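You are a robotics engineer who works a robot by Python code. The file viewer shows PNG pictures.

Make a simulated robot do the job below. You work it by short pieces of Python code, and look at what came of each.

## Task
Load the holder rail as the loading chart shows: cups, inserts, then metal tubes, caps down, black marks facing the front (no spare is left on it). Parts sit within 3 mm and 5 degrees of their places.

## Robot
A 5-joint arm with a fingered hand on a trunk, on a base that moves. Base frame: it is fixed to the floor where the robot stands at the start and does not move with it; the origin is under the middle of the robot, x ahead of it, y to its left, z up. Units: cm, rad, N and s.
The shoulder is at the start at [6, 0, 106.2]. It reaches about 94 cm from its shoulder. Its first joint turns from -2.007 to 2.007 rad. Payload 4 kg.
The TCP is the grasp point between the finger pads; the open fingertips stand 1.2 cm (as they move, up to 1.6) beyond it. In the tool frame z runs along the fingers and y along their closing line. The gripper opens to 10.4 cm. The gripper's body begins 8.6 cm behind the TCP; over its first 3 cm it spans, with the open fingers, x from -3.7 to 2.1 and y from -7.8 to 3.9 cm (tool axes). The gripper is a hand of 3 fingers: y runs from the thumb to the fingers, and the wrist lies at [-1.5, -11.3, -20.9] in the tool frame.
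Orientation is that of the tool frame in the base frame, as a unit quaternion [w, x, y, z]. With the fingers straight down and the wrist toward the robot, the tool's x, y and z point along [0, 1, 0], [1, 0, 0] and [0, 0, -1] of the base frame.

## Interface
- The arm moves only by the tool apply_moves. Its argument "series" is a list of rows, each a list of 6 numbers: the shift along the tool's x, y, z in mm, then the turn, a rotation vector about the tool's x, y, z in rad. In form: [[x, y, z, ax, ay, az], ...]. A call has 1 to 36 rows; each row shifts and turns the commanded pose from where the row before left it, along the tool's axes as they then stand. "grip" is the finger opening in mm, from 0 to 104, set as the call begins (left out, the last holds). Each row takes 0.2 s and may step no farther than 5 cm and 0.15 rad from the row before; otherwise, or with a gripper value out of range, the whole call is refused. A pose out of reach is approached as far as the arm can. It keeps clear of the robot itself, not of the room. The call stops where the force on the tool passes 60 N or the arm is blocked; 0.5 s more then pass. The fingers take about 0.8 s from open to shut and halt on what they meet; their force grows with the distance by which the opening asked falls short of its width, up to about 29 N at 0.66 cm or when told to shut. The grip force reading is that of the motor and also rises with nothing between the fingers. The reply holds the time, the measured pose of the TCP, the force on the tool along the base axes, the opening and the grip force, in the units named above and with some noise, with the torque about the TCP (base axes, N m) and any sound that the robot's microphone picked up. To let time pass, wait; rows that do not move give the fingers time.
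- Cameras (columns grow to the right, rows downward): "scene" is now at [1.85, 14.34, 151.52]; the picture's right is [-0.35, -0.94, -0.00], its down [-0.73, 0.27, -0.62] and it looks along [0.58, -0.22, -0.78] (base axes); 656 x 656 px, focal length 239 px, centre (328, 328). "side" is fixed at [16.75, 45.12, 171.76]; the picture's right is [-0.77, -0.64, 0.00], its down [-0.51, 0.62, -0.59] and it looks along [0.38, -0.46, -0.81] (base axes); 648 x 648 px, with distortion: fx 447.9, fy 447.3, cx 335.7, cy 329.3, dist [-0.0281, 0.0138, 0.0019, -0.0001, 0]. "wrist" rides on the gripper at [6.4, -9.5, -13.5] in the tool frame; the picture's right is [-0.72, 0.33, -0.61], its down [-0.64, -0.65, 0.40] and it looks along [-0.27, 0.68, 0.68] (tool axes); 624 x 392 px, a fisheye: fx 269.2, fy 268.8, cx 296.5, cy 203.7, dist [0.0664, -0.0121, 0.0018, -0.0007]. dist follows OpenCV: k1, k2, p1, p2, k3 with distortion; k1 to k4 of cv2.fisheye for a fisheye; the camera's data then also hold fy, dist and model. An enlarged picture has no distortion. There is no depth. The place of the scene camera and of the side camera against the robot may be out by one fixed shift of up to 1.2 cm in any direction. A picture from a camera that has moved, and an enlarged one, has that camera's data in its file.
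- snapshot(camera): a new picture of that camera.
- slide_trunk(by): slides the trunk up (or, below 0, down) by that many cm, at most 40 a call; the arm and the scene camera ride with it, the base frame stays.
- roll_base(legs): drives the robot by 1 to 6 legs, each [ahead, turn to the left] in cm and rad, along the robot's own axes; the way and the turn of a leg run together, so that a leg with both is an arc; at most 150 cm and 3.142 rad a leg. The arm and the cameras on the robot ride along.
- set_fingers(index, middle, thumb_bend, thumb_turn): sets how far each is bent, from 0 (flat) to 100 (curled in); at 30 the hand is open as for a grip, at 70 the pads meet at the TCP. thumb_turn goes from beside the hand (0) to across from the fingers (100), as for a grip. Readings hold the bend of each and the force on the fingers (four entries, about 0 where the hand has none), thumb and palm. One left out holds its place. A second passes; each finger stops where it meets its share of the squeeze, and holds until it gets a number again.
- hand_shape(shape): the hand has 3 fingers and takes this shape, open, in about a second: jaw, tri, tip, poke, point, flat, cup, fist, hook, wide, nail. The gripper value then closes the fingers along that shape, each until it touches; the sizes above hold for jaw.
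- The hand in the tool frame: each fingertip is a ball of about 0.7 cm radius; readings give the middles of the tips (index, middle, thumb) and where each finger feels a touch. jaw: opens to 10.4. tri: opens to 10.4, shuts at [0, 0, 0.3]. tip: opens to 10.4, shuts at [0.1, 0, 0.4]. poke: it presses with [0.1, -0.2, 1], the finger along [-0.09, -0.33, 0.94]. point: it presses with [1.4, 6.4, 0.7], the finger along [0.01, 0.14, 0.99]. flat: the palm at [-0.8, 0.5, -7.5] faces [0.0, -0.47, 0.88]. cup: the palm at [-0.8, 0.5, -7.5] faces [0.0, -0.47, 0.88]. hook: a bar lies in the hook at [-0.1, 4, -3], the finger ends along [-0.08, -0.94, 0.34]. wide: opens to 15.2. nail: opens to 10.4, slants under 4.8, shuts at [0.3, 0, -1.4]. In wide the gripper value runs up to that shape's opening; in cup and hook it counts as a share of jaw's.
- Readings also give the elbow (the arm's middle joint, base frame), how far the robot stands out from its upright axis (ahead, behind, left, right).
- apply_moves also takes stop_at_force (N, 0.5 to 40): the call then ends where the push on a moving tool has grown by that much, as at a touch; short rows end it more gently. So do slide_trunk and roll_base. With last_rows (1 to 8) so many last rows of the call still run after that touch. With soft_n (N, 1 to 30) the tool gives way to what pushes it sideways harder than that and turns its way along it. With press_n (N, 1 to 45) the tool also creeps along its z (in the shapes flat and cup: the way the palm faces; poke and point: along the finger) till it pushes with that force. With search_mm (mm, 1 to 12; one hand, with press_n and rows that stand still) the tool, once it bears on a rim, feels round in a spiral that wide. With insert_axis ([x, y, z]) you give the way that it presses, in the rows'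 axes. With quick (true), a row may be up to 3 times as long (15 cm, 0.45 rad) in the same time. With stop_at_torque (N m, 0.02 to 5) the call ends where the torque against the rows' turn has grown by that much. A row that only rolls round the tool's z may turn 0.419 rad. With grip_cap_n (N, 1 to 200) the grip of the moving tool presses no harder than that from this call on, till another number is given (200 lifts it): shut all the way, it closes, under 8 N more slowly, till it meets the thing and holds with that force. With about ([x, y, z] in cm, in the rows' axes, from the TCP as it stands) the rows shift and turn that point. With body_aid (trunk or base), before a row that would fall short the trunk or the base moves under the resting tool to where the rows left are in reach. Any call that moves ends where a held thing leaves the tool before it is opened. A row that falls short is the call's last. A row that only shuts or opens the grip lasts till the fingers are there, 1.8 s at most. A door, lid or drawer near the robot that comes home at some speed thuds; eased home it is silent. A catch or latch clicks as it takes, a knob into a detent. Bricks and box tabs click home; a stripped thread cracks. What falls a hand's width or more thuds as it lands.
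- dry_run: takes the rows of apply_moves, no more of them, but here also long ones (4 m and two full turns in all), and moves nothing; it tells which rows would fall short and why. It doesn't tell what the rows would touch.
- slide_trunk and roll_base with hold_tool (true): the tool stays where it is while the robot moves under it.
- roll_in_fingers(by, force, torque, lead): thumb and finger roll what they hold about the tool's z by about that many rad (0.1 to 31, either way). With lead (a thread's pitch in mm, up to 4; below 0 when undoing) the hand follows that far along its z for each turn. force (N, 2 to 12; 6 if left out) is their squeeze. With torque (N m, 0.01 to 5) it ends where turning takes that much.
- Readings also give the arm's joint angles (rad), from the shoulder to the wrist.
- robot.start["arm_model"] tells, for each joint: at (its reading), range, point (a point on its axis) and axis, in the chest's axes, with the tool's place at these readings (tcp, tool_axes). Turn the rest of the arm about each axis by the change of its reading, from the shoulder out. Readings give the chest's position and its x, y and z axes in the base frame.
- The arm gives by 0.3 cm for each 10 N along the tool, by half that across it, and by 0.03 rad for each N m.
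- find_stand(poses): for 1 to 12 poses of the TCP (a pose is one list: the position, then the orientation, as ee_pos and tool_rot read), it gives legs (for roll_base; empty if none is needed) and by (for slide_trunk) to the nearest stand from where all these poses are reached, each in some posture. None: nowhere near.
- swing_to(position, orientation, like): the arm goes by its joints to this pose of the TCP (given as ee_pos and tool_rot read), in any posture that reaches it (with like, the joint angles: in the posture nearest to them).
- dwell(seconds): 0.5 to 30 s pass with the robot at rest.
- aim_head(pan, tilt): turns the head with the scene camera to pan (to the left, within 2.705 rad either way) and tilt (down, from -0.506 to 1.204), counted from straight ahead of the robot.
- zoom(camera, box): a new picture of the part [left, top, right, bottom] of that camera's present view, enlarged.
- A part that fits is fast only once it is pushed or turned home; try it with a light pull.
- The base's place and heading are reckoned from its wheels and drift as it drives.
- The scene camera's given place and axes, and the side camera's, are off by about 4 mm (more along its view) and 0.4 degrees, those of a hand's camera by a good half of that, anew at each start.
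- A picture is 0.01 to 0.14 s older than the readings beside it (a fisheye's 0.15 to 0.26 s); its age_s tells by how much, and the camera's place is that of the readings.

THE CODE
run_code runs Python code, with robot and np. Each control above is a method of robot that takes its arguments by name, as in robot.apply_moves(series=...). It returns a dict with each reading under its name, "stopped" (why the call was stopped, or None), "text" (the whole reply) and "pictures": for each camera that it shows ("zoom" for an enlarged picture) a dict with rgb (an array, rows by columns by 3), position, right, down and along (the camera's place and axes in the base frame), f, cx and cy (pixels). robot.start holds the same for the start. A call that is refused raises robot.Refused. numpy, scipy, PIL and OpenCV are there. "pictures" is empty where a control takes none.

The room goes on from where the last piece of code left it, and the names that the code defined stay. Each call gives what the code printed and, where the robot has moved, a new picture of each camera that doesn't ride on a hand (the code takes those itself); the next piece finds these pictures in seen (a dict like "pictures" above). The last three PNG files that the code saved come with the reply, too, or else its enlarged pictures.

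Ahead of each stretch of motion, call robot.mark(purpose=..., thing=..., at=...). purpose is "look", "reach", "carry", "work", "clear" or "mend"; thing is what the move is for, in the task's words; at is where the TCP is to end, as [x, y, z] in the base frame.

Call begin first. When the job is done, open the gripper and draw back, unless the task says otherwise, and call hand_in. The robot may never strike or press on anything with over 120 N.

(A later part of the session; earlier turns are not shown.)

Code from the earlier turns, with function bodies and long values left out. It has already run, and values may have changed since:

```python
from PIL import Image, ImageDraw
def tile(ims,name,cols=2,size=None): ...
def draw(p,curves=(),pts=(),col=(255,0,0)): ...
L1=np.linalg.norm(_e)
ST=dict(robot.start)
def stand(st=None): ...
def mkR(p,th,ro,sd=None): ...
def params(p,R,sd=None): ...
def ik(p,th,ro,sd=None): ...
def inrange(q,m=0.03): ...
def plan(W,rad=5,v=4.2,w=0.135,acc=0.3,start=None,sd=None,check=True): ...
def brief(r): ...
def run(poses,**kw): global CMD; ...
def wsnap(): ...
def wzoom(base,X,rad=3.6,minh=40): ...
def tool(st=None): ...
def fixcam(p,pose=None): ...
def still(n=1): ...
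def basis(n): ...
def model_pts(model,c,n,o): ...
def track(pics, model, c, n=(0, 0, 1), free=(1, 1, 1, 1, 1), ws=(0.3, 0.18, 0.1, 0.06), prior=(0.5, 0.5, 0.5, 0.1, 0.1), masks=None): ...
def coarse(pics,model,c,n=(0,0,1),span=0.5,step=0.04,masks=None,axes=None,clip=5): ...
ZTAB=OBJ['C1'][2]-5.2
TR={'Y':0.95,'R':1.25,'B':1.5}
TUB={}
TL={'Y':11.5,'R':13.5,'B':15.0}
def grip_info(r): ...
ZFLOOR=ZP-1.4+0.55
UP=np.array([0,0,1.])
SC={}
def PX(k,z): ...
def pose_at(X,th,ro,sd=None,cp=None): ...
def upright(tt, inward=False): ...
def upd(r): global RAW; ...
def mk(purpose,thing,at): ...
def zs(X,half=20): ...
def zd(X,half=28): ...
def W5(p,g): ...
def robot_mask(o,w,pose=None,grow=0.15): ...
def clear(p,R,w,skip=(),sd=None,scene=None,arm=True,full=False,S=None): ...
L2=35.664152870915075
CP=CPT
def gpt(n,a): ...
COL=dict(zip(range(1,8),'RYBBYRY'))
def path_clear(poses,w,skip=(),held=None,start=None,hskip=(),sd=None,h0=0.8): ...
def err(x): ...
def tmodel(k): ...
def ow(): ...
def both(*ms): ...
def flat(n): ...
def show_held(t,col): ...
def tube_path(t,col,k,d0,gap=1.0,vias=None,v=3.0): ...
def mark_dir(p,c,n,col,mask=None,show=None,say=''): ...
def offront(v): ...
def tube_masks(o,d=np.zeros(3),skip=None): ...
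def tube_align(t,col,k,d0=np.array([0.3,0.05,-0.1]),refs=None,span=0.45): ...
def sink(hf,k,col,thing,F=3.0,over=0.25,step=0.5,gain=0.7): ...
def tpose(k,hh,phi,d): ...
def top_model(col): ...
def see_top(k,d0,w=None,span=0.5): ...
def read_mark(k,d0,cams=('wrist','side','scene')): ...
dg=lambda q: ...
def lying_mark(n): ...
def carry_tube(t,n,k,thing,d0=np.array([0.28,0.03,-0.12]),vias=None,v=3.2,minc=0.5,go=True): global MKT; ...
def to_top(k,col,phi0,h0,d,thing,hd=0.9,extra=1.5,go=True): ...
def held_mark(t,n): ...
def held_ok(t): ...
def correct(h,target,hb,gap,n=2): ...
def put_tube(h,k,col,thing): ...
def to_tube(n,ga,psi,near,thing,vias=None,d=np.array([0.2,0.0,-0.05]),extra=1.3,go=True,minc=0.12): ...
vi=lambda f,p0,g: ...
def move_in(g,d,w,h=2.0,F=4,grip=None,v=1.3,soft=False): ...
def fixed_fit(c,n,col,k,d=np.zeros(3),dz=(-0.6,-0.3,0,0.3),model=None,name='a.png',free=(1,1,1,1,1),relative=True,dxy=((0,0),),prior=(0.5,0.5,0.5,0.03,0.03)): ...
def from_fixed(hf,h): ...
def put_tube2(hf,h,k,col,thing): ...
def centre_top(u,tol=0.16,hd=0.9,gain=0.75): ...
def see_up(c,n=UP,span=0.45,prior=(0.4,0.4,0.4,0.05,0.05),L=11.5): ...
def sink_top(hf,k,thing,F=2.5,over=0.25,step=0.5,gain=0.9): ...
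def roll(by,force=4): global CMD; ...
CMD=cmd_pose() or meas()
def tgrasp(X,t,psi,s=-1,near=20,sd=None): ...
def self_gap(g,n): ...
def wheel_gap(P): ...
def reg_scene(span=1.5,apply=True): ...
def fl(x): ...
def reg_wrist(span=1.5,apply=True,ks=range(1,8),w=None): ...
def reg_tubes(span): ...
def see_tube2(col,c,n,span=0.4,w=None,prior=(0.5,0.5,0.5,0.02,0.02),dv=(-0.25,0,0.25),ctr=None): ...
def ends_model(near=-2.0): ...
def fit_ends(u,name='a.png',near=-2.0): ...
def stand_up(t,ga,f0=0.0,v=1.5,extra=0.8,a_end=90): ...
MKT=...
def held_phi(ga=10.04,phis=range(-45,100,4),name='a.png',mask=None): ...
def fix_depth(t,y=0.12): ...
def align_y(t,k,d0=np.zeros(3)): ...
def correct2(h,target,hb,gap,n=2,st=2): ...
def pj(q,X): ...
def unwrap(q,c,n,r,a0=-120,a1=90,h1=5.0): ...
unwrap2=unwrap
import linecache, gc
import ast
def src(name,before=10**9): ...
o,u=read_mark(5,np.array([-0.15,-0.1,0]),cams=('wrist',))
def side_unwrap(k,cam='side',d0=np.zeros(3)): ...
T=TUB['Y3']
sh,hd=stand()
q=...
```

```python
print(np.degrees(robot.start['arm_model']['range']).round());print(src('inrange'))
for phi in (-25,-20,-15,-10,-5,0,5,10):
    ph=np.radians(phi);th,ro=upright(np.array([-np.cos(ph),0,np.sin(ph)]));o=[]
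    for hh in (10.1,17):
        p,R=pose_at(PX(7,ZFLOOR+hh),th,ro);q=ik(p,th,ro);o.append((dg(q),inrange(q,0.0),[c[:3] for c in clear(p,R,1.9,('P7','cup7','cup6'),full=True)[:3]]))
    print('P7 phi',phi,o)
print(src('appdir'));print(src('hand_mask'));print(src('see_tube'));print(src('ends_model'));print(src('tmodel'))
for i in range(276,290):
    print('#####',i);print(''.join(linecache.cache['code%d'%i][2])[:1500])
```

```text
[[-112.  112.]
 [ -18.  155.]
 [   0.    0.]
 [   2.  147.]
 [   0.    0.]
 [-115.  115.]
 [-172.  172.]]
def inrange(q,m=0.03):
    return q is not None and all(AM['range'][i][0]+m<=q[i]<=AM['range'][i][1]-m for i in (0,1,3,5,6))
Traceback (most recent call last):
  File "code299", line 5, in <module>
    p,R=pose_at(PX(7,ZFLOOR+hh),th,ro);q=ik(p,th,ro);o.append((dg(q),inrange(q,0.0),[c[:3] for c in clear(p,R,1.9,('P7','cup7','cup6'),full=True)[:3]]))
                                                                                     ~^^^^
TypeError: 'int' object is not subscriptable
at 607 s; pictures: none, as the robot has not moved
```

```python
for phi in (-25,-20,-15,-10,-5,0,5,10):
    ph=np.radians(phi);th,ro=upright(np.array([-np.cos(ph),0,np.sin(ph)]));o=[]
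    for hh in (10.1,17):
        p,R=pose_at(PX(7,ZFLOOR+hh),th,ro);q=ik(p,th,ro)
        o.append(None if q is None else (dg(q),inrange(q,0.0),[c[:3] for c in clear(p,R,1.9,('P7','cup7','cup6'),full=True)[:3]]))
    print('P7 phi',phi,o)
print(src('appdir'));print(src('hand_mask'));print(src('see_tube'));print(src('ends_model'));print(src('tmodel'))
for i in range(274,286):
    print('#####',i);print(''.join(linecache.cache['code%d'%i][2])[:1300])
```

```text
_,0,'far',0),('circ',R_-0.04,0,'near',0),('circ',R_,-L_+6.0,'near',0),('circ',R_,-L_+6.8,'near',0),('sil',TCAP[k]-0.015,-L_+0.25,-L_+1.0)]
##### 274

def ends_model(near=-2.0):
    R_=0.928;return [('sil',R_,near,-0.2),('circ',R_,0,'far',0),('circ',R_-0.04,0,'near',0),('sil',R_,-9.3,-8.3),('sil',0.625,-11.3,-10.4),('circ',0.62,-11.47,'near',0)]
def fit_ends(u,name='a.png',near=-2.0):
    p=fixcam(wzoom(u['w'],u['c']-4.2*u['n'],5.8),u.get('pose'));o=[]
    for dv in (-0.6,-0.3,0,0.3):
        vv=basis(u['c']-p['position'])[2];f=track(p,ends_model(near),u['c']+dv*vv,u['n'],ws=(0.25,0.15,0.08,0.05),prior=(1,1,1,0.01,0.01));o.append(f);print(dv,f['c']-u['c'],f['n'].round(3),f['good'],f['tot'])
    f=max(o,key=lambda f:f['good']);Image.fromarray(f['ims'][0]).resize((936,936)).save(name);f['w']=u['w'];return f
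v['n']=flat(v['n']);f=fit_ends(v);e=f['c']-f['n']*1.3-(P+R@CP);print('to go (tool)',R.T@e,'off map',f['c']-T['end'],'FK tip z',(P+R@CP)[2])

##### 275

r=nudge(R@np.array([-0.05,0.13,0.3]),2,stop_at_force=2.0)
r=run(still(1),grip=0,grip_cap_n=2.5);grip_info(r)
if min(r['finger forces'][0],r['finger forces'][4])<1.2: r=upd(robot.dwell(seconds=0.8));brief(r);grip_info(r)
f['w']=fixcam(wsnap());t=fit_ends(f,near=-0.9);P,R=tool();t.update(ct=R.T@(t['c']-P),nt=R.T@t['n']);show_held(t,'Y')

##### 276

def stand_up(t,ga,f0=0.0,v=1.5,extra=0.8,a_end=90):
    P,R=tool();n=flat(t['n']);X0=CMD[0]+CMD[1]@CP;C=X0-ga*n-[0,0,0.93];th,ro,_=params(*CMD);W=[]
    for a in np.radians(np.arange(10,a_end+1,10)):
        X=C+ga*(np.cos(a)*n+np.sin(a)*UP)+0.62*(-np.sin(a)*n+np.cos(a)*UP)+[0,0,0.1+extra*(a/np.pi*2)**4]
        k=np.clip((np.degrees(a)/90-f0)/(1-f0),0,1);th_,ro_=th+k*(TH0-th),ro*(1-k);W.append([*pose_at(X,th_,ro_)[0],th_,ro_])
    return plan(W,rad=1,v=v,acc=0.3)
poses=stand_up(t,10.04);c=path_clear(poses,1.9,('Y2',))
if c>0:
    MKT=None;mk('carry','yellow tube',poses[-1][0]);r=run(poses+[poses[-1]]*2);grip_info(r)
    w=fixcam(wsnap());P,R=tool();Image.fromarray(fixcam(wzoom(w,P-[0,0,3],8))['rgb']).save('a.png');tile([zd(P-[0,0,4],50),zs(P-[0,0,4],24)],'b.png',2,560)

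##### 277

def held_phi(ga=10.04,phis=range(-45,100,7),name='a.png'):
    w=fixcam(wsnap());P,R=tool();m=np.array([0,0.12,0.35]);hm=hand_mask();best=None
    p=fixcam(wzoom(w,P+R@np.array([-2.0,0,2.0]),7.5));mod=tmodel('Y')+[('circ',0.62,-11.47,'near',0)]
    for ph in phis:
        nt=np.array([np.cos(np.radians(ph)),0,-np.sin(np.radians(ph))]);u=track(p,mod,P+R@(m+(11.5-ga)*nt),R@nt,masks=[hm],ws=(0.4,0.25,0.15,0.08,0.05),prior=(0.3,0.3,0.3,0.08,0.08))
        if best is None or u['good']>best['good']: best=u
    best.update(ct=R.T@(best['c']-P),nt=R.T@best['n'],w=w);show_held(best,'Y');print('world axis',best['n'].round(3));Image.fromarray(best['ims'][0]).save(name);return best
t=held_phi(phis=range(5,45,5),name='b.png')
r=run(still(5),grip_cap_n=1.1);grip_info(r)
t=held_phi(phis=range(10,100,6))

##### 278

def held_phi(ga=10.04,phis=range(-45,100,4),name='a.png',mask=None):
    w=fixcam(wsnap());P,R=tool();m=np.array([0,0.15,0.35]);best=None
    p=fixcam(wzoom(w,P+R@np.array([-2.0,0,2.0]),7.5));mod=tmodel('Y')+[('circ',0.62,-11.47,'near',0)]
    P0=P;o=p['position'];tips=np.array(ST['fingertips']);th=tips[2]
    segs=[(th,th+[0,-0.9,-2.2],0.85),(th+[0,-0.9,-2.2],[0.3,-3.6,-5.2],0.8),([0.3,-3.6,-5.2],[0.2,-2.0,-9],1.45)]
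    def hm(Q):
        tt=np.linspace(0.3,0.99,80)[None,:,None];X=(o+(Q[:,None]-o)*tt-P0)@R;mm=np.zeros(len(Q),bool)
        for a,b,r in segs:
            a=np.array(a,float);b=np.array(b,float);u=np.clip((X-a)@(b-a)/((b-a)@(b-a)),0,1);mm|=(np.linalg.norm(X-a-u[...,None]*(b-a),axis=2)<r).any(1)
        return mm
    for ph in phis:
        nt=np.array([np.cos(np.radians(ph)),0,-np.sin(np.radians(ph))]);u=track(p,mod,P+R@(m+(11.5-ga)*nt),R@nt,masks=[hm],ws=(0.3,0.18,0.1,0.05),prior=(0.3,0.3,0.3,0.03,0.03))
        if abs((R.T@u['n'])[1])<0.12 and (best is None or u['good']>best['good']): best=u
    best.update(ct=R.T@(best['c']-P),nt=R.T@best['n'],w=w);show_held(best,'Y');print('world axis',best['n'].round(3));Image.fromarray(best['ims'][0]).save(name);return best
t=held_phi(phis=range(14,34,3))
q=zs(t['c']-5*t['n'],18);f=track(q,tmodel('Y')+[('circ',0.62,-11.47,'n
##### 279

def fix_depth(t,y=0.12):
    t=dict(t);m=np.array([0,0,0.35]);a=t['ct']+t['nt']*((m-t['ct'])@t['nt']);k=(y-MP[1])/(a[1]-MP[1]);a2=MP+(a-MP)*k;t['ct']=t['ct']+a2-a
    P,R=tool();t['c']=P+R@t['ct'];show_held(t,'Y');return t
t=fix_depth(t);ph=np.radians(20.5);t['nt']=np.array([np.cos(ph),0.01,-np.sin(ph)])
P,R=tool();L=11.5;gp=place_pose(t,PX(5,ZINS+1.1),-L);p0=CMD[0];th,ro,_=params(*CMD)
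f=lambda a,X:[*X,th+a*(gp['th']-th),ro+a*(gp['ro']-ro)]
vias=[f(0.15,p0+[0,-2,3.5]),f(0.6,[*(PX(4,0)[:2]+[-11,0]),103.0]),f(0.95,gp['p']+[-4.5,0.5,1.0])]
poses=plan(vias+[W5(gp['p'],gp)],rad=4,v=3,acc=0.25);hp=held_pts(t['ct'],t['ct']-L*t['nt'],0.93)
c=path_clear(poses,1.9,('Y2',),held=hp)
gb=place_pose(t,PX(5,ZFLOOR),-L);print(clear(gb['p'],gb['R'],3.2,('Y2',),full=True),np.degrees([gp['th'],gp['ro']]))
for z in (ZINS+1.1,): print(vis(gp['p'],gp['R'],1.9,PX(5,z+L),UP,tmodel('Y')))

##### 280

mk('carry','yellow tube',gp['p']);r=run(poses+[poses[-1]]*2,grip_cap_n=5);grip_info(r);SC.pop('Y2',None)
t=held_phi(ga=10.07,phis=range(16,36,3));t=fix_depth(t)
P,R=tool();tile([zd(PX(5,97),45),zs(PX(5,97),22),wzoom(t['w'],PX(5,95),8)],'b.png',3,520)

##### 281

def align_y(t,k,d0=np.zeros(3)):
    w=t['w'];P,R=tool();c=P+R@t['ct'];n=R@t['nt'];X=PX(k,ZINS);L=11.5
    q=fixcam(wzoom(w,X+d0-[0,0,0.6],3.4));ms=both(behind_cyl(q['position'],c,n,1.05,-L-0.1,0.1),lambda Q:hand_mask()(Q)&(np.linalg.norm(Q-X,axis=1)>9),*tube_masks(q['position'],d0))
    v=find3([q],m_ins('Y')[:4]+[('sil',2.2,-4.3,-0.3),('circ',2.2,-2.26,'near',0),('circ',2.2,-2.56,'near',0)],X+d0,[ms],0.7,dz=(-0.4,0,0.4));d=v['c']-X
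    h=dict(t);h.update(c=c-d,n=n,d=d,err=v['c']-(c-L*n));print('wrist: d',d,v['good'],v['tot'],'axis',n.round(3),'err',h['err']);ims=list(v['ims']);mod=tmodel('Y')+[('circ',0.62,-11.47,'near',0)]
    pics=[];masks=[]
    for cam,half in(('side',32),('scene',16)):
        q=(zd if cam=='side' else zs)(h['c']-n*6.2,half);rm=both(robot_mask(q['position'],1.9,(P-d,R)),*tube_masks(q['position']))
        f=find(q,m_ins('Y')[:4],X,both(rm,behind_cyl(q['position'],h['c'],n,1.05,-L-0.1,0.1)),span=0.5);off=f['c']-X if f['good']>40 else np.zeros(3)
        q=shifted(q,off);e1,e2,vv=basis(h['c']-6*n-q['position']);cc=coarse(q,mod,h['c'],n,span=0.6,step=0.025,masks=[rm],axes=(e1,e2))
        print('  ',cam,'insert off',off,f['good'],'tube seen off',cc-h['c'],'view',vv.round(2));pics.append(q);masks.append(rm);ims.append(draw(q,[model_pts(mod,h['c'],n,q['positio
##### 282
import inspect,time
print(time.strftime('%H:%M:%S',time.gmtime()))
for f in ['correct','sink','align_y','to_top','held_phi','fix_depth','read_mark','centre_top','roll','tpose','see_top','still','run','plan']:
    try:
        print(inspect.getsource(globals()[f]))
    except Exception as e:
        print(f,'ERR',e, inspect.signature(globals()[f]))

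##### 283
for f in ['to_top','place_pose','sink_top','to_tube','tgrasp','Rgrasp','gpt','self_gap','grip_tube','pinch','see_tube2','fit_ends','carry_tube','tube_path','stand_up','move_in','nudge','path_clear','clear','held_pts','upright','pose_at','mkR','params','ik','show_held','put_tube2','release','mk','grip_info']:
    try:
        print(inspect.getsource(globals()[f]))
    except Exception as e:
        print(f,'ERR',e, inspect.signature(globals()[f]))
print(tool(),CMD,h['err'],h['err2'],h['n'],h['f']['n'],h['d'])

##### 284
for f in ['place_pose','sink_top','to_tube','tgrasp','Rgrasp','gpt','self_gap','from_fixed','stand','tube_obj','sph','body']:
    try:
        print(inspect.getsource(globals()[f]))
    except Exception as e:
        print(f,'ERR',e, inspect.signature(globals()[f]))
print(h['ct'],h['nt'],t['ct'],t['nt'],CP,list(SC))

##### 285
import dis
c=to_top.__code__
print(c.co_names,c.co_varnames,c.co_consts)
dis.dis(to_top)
at 607 s; pictures: none, as the robot has not moved
```

```python
for phi in (-20,-15,-10,-5,0,5,10):
    ph=np.radians(phi);th,ro=upright(np.array([-np.cos(ph),0,np.sin(ph)]));o=[]
    for hh in (10.1,17):
        p,R=pose_at(PX(7,ZFLOOR+hh),th,ro);q=ik(p,th,ro)
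        o.append(None if q is None else (dg(q),[c[:3] for c in clear(p,R,1.9,('P7','cup7','cup6'),full=True)[:3]]))
    print('P7 phi',phi,o)
print(src('appdir'));print(src('hand_mask'))
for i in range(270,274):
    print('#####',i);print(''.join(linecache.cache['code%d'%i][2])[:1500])
```

```text
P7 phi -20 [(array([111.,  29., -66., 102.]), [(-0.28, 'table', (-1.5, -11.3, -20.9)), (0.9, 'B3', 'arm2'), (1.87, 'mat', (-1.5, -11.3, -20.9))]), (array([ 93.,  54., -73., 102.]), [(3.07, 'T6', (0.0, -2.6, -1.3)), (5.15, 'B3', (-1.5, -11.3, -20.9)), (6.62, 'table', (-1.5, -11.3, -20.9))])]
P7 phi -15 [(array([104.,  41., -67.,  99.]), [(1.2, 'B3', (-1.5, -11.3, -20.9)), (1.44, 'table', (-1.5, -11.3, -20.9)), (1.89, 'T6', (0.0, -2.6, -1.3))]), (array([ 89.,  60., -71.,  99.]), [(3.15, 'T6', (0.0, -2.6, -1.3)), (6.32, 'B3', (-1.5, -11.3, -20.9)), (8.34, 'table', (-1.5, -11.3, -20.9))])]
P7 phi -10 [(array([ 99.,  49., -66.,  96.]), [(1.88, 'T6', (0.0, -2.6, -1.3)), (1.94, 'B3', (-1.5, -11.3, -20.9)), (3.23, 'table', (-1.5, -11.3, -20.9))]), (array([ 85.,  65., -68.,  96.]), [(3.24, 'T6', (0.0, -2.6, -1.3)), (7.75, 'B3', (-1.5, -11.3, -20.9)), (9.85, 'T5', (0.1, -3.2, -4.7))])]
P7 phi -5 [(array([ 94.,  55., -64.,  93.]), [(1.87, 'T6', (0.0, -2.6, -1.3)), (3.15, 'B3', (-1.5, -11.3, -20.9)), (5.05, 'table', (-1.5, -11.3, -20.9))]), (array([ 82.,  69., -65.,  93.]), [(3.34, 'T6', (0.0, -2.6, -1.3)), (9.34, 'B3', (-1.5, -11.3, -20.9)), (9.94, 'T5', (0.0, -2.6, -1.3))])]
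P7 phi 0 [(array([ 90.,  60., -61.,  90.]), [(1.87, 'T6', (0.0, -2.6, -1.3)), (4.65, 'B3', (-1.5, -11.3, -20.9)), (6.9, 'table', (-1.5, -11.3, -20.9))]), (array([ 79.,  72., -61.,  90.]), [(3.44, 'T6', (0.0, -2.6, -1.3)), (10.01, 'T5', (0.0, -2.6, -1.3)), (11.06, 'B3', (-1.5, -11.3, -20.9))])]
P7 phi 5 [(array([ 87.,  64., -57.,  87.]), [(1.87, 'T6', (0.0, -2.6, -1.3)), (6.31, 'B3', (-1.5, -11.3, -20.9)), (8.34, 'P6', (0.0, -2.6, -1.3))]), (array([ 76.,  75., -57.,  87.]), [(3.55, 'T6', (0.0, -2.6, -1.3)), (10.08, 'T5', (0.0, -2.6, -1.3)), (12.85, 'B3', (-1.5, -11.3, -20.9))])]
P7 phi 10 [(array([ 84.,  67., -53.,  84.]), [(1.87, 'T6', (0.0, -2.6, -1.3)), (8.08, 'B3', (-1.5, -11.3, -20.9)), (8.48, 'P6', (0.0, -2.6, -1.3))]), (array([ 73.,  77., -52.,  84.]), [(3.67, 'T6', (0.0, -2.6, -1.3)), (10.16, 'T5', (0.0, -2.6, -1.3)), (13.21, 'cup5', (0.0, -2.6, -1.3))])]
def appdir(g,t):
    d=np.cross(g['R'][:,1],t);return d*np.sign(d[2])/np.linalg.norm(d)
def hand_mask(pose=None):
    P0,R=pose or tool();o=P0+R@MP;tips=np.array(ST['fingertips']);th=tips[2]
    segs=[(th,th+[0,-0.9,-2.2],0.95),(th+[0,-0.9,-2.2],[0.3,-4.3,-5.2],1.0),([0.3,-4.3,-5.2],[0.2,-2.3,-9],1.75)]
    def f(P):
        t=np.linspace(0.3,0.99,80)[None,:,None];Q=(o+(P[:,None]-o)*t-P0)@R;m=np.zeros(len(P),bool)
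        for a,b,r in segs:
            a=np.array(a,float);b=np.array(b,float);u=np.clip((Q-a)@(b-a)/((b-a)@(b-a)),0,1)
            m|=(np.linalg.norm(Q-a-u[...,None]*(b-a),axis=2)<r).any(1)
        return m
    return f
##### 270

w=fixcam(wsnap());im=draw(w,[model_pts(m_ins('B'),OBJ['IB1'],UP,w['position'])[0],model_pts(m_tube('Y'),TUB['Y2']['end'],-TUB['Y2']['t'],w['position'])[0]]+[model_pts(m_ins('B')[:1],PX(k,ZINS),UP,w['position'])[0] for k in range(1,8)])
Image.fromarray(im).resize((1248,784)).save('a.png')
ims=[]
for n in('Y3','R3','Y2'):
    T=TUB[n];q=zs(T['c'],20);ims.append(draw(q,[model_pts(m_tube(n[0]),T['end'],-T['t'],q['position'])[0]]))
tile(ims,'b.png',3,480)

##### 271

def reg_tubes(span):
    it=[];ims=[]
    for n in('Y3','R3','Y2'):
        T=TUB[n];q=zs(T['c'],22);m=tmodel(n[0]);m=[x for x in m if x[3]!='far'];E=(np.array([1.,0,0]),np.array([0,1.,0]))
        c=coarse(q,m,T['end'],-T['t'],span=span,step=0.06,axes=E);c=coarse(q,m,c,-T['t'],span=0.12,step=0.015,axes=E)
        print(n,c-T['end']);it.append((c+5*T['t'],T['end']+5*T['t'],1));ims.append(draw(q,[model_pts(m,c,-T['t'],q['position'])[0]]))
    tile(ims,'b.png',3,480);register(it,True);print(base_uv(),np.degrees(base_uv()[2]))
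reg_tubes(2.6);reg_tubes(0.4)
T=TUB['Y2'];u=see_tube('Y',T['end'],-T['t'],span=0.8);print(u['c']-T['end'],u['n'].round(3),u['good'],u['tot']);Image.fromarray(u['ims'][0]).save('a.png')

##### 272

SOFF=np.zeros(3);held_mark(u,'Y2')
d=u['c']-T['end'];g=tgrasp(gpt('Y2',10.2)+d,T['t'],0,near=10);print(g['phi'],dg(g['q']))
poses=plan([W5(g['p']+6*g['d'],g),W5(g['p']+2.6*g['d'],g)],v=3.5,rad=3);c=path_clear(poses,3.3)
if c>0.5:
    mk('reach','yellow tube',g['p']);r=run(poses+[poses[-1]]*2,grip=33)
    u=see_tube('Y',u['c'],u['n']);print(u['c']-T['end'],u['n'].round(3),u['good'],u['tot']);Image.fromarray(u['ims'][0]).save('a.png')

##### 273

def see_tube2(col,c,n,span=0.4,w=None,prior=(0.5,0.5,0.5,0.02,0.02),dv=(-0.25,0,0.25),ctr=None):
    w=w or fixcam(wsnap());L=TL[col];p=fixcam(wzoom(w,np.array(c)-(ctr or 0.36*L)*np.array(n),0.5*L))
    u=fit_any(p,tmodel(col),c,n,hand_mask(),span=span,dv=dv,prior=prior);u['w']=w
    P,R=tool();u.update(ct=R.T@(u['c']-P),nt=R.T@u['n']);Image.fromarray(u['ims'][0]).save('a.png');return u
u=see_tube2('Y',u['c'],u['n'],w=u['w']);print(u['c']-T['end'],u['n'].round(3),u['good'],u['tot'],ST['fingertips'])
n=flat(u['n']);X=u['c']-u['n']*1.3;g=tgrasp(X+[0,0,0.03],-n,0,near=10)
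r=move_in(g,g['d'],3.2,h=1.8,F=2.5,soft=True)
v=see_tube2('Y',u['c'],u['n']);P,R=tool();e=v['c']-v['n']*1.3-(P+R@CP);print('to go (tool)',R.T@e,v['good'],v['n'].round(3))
at 607 s; pictures: none, as the robot has not moved
```

```python
T=TUB['Y3'];d=np.array([0.1,0,-0.05]);g=tgrasp(gpt('Y3',10.15)+d,T['t'],-2.5,near=-35);print(g['phi'],dg(g['q']),self_gap(g,'Y3'))
p0=CMD[0];th,ro,_=params(*CMD);f=lambda a,X:[*X,th+a*(g['th']-th),ro+a*(g['ro']-ro)]
W=[f(0,p0+[0,0,4.2]),f(0.12,p0+[-7,-5,4.6]),f(0.9,g['p']+9.5*g['d']+[0,2,0]),W5(g['p']+2.6*g['d'],g)]
poses=plan(W,v=4,rad=3.5,w=0.14);c=path_clear(poses,3.3)
if c>0.45:
    mk('clear','yellow tube',p0+[0,0,4]);r=run(poses[:4],grip=33) if False else None
    mk('reach','yellow tube',g['p']);r=run(poses+[poses[-1]]*2,grip=33)
    u=see_tube2('Y',T['end']+d,-T['t'],span=0.8,dv=(-0.4,0,0.4));print(u['c']-T['end'],u['n'].round(3),u['good'],u['tot'])
```

```text
-39.694854131878536 [ 85.  59. -14.  56.] 0.1
15 rows; clearance [('T5', (0.57, (0.1, 2.4, 0.4), '1/40')), ('Y3', (1.76, (0.0, -2.4, 0.3), '40/40')), ('T6', (1.83, (0.1, 2.4, 0.4), '7/40')), ('blue table', (2.46, (0.1, 2.4, 0.4), '40/40')), ('table', (2.69, (0.1, 2.4, 0.4), '40/40')), ('T4', (3.31, (0.0, -3.2, -1.3), '1/40'))]
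t 610.5 stop None p [65.51, -28.6, 87.79] F [-0.2, 0.0, 1.0] T [0.02, 0.02, -0.02] w 3.06 gf 0.1
[-0.44 -0.11  0.29] [ 1.   -0.    0.01] 43 198
at 610 s; pictures: scene, side, a.png
```

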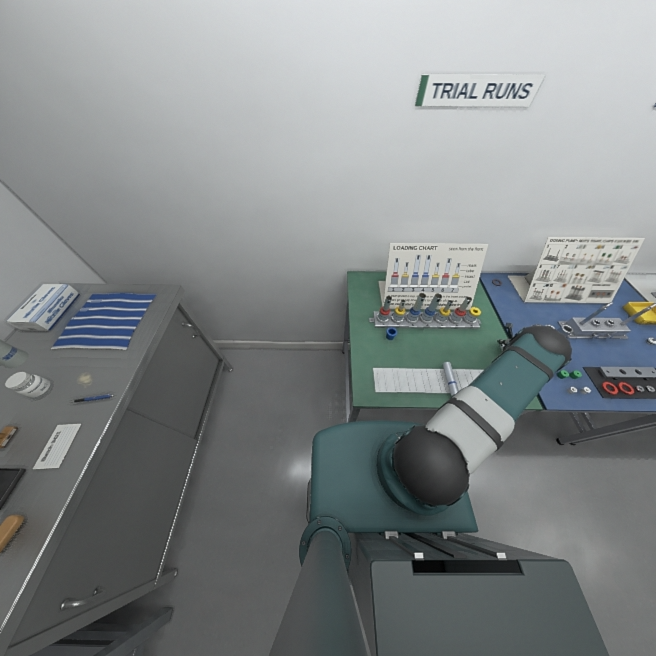

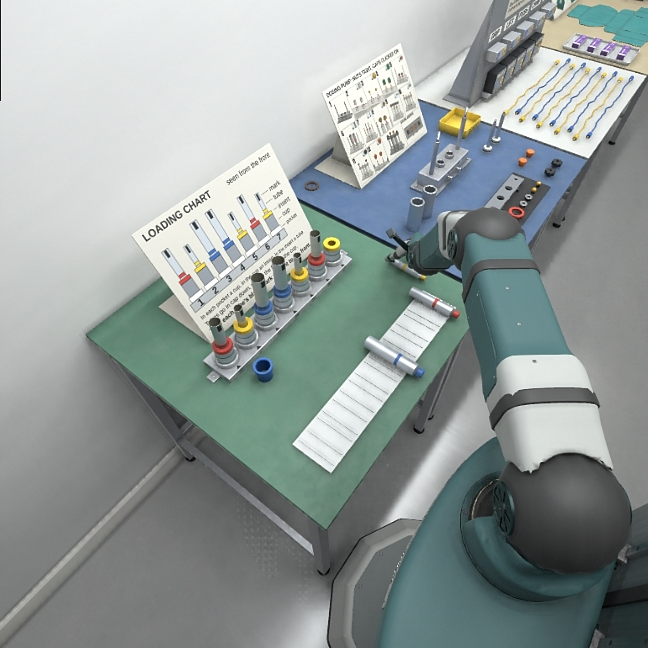

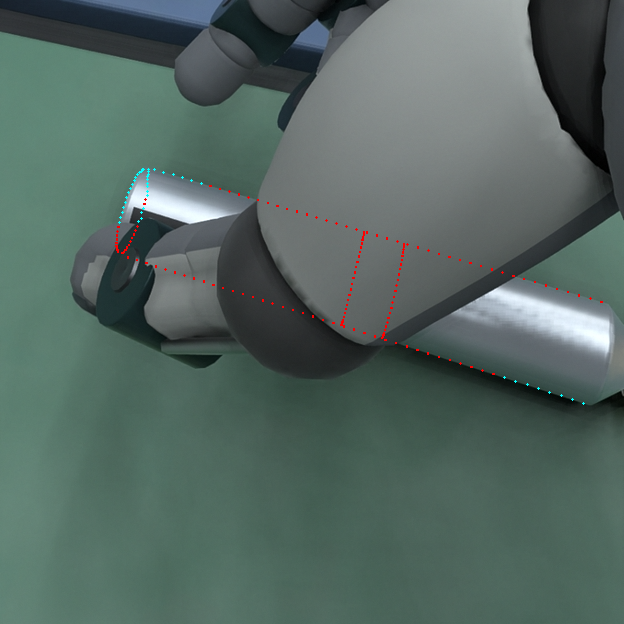

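```python
def fit_y3(w,c,n,name='a.png',mask=None,dvs=(-0.6,-0.3,0,0.3,0.6)):
    p=fixcam(wzoom(w,c-6.0*n,7.0));o=[];R_=0.928
    mod=[('sil',R_,-2.2,-0.15),('circ',R_,0,'near',0),('sil',R_,-9.3,-7.0),('sil',0.625,-11.3,-10.4),('circ',0.62,-11.47,'near',0)]
    P0,R=tool();cam=p['position'];tips=np.array(ST['fingertips']);th=tips[2]
    segs=[(th,th+[0,-0.9,-2.2],0.85),(th+[0,-0.9,-2.2],[0.3,-3.9,-5.2],0.85),([0.3,-3.9,-5.2],[0.2,-2.1,-9],1.5)]
    def hm(Q):
        tt=np.linspace(0.3,0.99,80)[None,:,None];X=(cam+(Q[:,None]-cam)*tt-P0)@R;mm=np.zeros(len(Q),bool)
        for a,b,r in segs:
            a=np.array(a,float);b=np.array(b,float);u=np.clip((X-a)@(b-a)/((b-a)@(b-a)),0,1);mm|=(np.linalg.norm(X-a-u[...,None]*(b-a),axis=2)<r).any(1)
        return mm
    for dv in dvs:
        vv=basis(c-p['position'])[2];f=track(p,mod,c+dv*vv,n,masks=[mask or hm],ws=(0.25,0.15,0.08,0.05),prior=(1,1,1,0.02,0.005));o.append(f);print(dv,f['c']-T['end'],f['n'].round(3),f['good'],f['tot'])
    f=max(o,key=lambda f:f['good']);Image.fromarray(f['ims'][0]).resize((1100,1100)).save(name);f['w']=w;f['p']=p;return f
f=fit_y3(u['w'],u['c'],flat(u['n']))
q=zd(T['c'],34);Image.fromarray(draw(q,[model_pts(tmodel('Y'),T['end'],-T['t'],q['position'])[0]])).save('b.png')
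```

```text
-0.6 [-0.49 -0.08  0.33] [ 1.   -0.    0.01] 47 100
-0.3 [-0.49 -0.08  0.34] [ 1.   -0.    0.01] 47 100
0 [-0.36 -0.32 -0.1 ] [ 1.   -0.    0.02] 59 100
0.3 [-0.36 -0.32 -0.1 ] [ 1.   -0.    0.02] 59 100
0.6 [-0.36 -0.33 -0.1 ] [ 1.   -0.    0.02] 59 100
at 610 s; pictures: a.png, b.png
```

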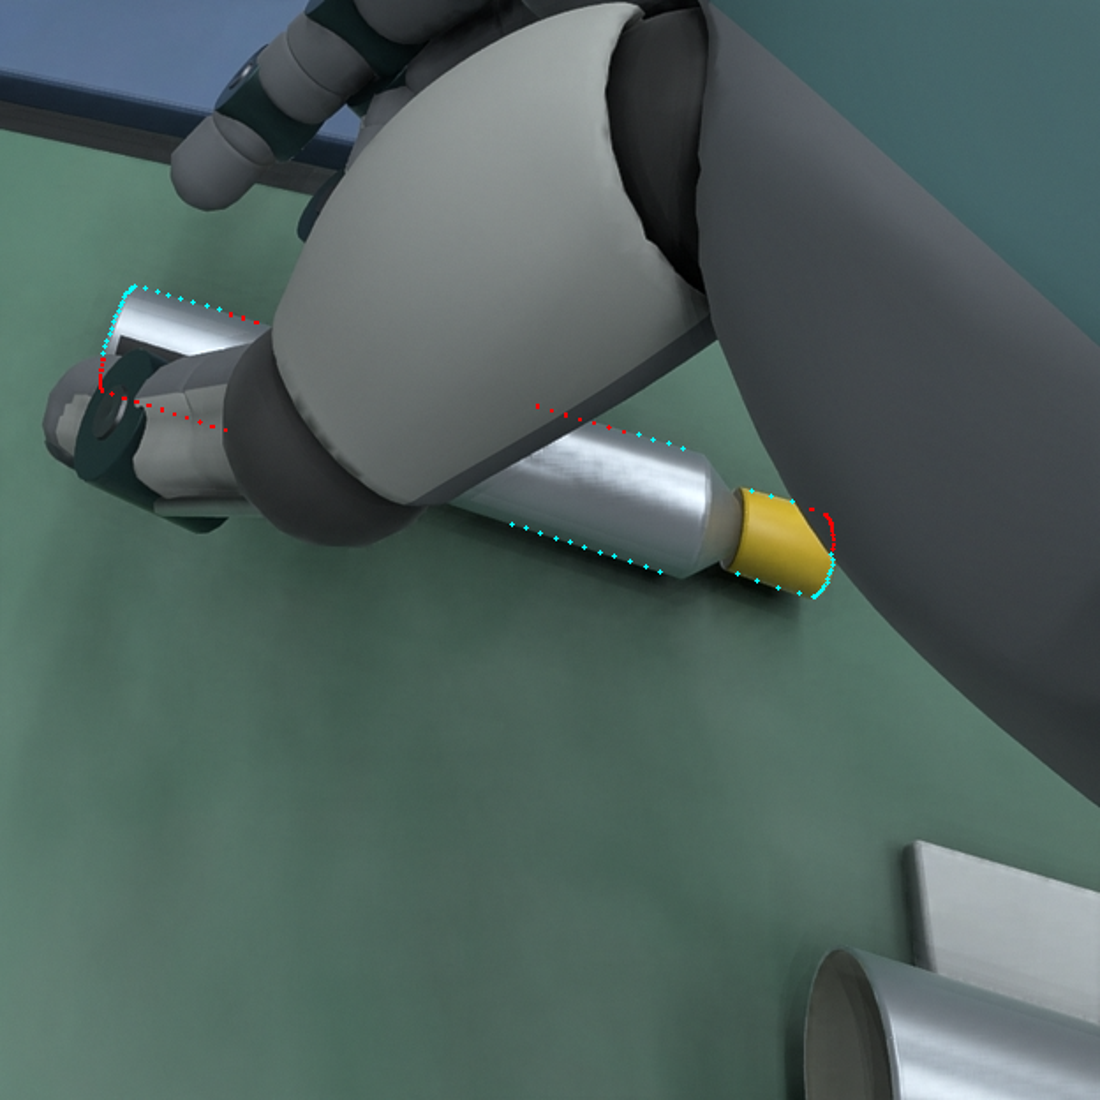

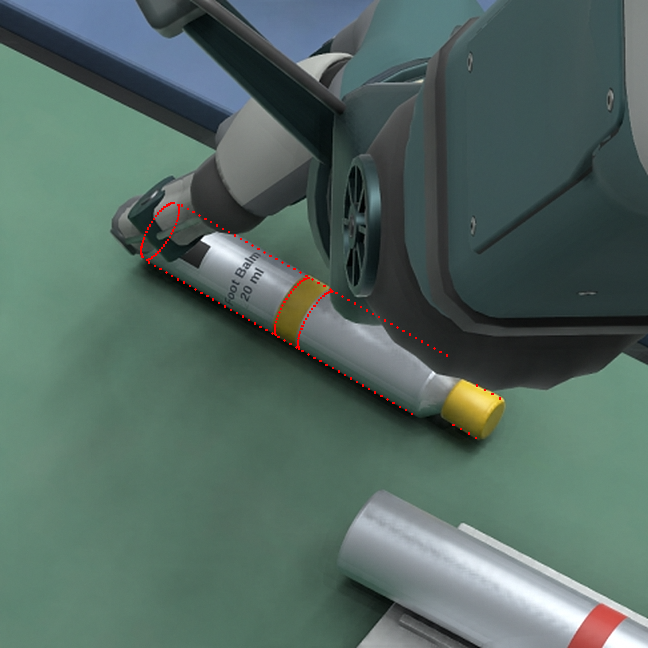

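```python
n=flat(f['n']);X=f['c']-n*1.35;g=tgrasp(X+[0,0,0.08],-n,-2.0,near=-35);print(g['phi'],X)
dY=f['c']-T['end'];SC_Y3=SC['Y3']
r=move_in(g,g['d'],3.2,h=1.6,F=2.5,soft=True);grip_info(r)
v=fit_y3(fixcam(wsnap()),f['c'],n,dvs=(-0.3,0,0.3));P,R=tool();e=v['c']-flat(v['n'])*1.35-(P+R@CP);print('to go',e,'tool',R.T@e,'FK tip z',(P+R@CP)[2]-ZTAB)
```

```text
-38.4974803009482 [ 58.92 -32.62  84.77]
4 rows; clearance [('table', (0.15, (0.1, 2.3, 0.4), '4/4')), ('Y3', (0.25, (0.0, -2.3, 0.3), '4/4')), ('blue table', (0.57, (0.4, 3.4, -1.1), '4/4')), ('R3', (4.19, (-1.5, -3.2, -11.0), '4/4'))]
t 612.4 stop None p [65.0, -28.98, 85.39] F [0.4, 0.2, -0.2] T [0.01, 0.02, -0.02] w 3.45 gf 0.0
[[-0.02, 2.22, 0.43], [-0.89, -0.41, -4.7], [-0.02, -2.5, 0.26]] [0.0, 0.0, 0.0, 0.1, 0.1, 0.0] None
-0.3 [-0.45 -0.13  0.14] [ 1.   -0.    0.01] 57 100
0 [-0.44 -0.14  0.13] [ 1.   -0.    0.01] 57 100
0.3 [-0.45 -0.14  0.13] [ 1.   -0.01  0.01] 55 100
to go [-0.12  0.2   0.11] tool [-0.03 -0.2  -0.16] FK tip z 0.9746290753423636
at 612 s; pictures: scene, side, a.png
```

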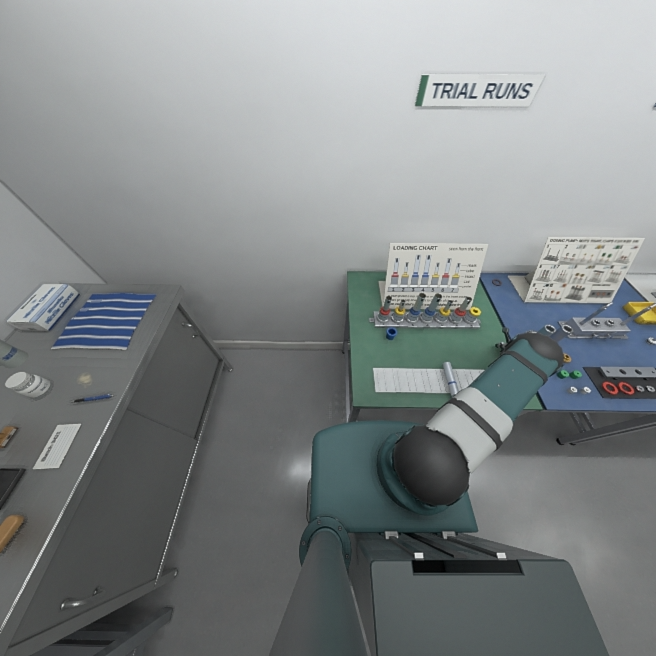

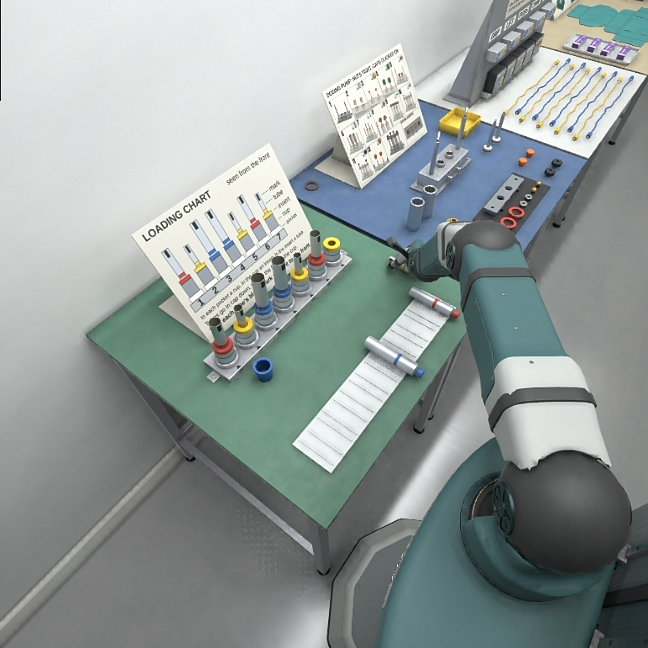

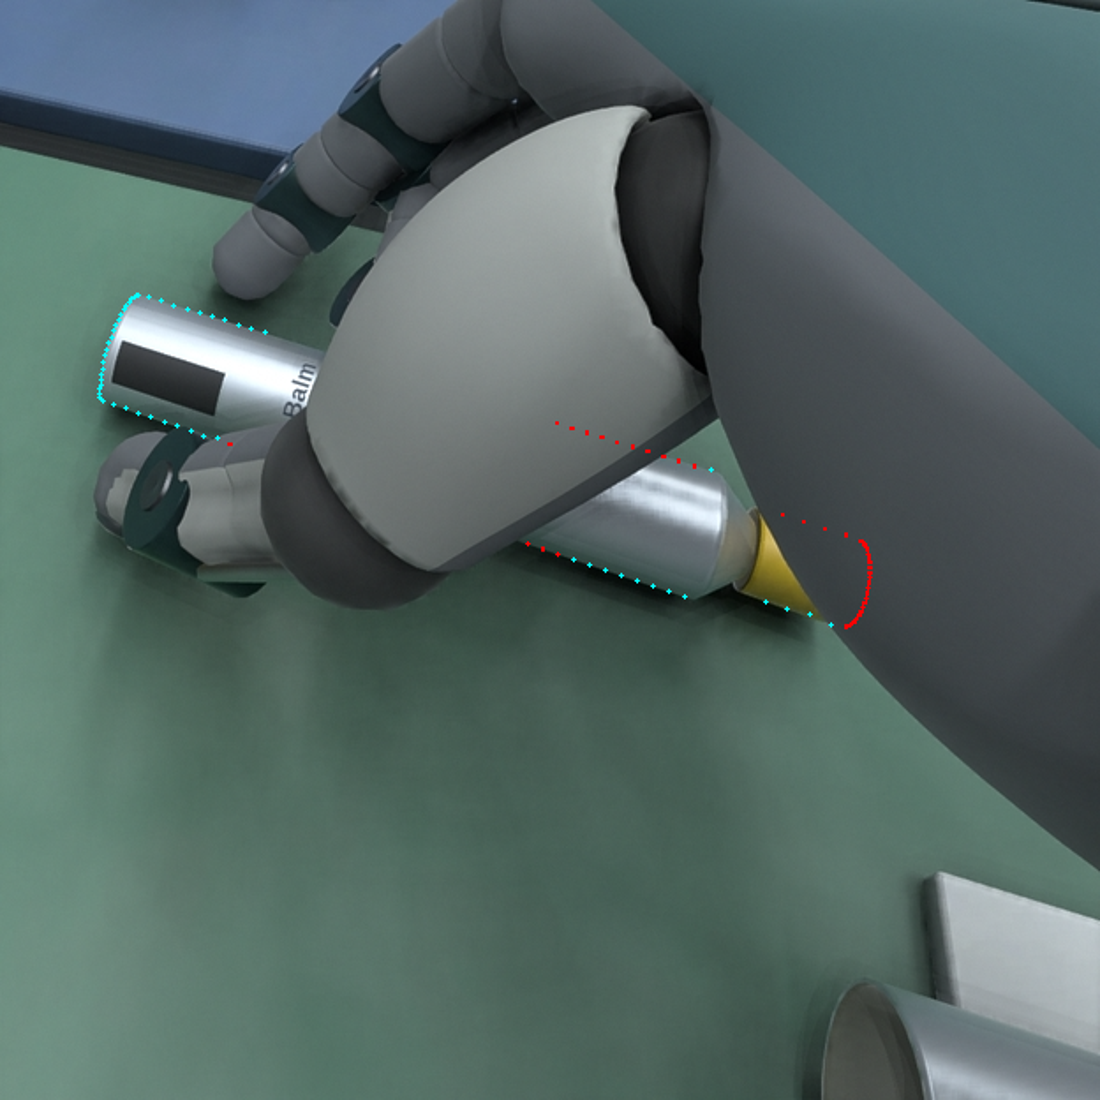

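```python
r=run(still(1),grip=0,grip_cap_n=2.5);grip_info(r)
if min(r['finger forces'][0],r['finger forces'][4])<1.2: r=upd(robot.dwell(seconds=0.8));brief(r);grip_info(r)
t=fit_y3(fixcam(wsnap()),v['c'],flat(v['n']),dvs=(-0.3,0,0.3));P,R=tool();t.update(ct=R.T@(t['c']-P),nt=R.T@t['n']);show_held(t,'Y');t=fix_depth(t)
```

```text
t 614.1 stop None p [65.0, -28.98, 85.41] F [-0.1, 0.6, 1.2] T [0.0, -0.01, 0.0] w 1.42 gf 2.4
[[0.05, 1.65, 0.42], [-0.9, -0.48, -5.13], [0.06, -1.38, 0.25]] [2.6, 0.0, 0.0, 0.0, 2.5, 0.0] [[0.03, 0.95, 0.44], None, [0.05, -0.81, 0.28]]
-0.3 [-0.35 -0.17  0.43] [0.95 0.14 0.29] 57 100
0 [-0.58 -0.08  0.55] [0.99 0.05 0.11] 46 100
0.3 [-0.04 -0.89 -0.92] [0.98 0.08 0.17] 69 100
held: dir [ 0.87 -0.09  0.48] phi -28.6 from cap 10.14 axis beyond tips 1.35, y 0.52 69 100
held: dir [ 0.87 -0.09  0.48] phi -28.6 from cap 10.16 axis beyond tips 0.48, y -0.02 69 100
at 614 s; pictures: scene, side, a.png
```

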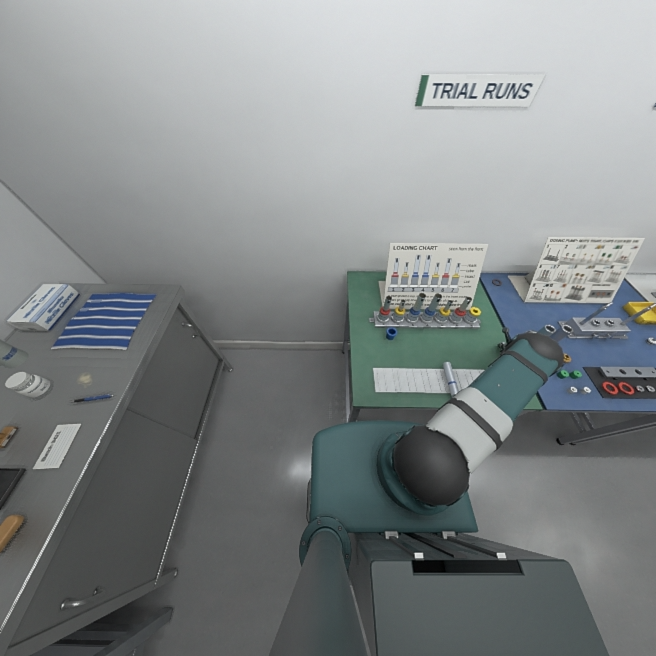

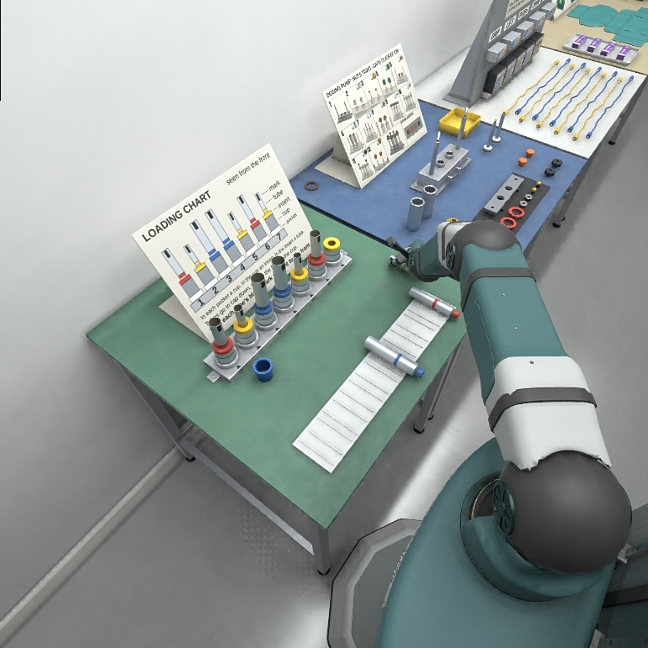

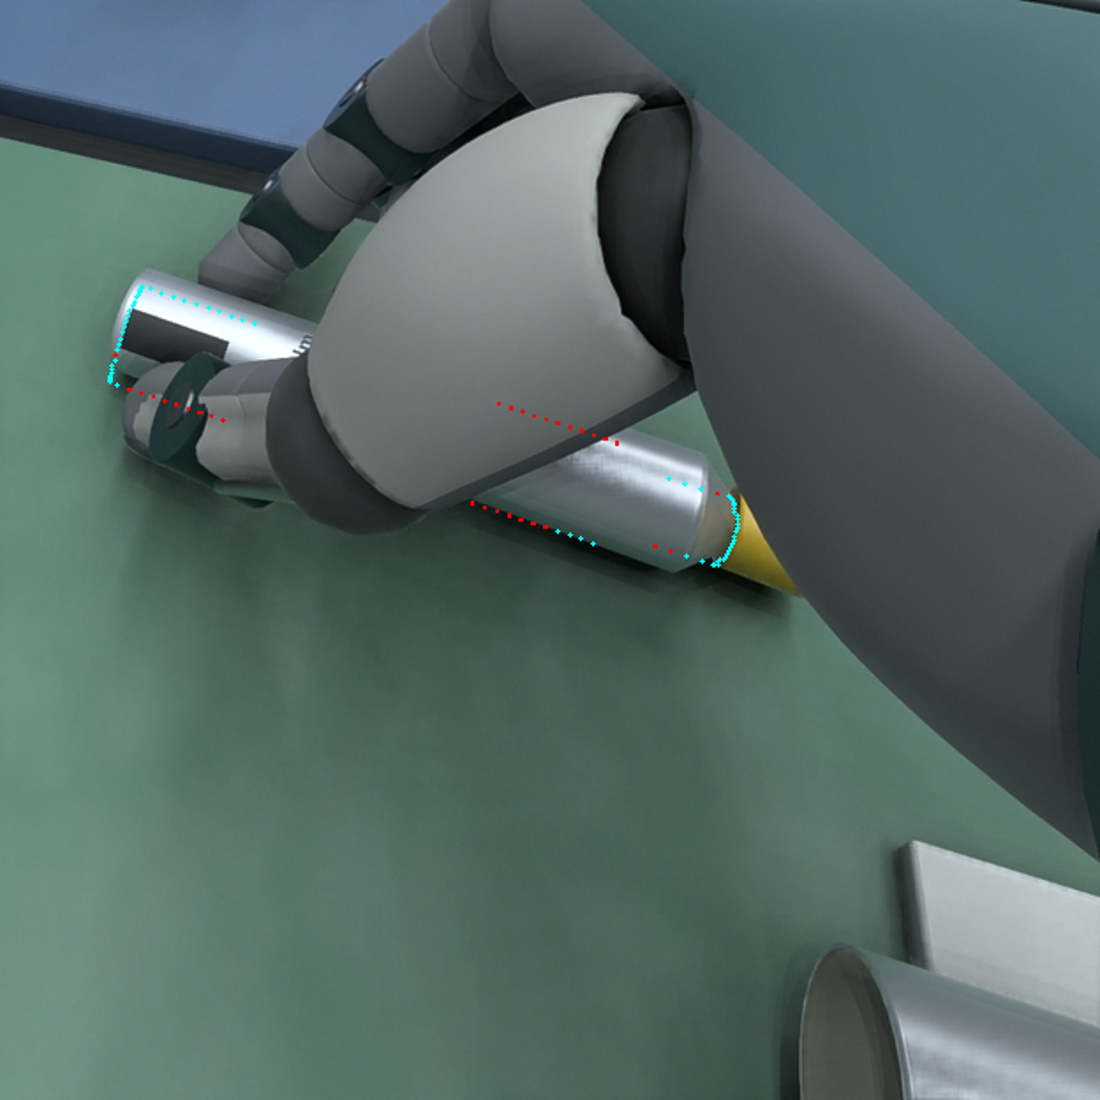

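```python
p0,R_0=CMD;th,ro,_=params(*CMD)
N=34;a=np.radians(47)*np.minimum(1,(np.arange(1,N+1)/N)**0.9)
poses=[(p0+[0,0,10.15*np.sin(x)],mkR(p0,th,ro)) for x in a]
mk('carry','yellow tube',PX(7,ZFLOOR+10.1))
r=run(poses+[poses[-1]]*2,grip_cap_n=1.0);grip_info(r);SC.pop('Y3',None)
t=fix_depth(held_phi(ga=10.15,phis=range(-36,20,3)))
P,R=tool();tile([zd(P-[3,0,4],45),zs(P-[3,0,4],22)],'b.png',2,560)
```

```text
t 621.5 stop None p [65.07, -28.79, 92.73] F [0.6, -0.8, 0.2] T [0.0, -0.04, 0.0] w 1.34 gf 1.2
[[0.05, 1.65, 0.42], [-0.91, -0.36, -4.91], [0.03, -1.45, 0.3]] [1.5, 0.1, 0.0, 0.0, 1.6, 0.0] [[-0.02, 0.99, 0.37], None, [-0.01, -0.84, 0.3]]
held: dir [ 0.94 -0.    0.33] phi -19.5 from cap 10.10 axis beyond tips 3.12, y 2.19 89 223
world axis [ 0.95 -0.01  0.33]
held: dir [ 0.94 -0.    0.33] phi -19.5 from cap 9.85 axis beyond tips -0.27, y 0.02 89 223
at 622 s; pictures: scene, side, a.png, b.png
```

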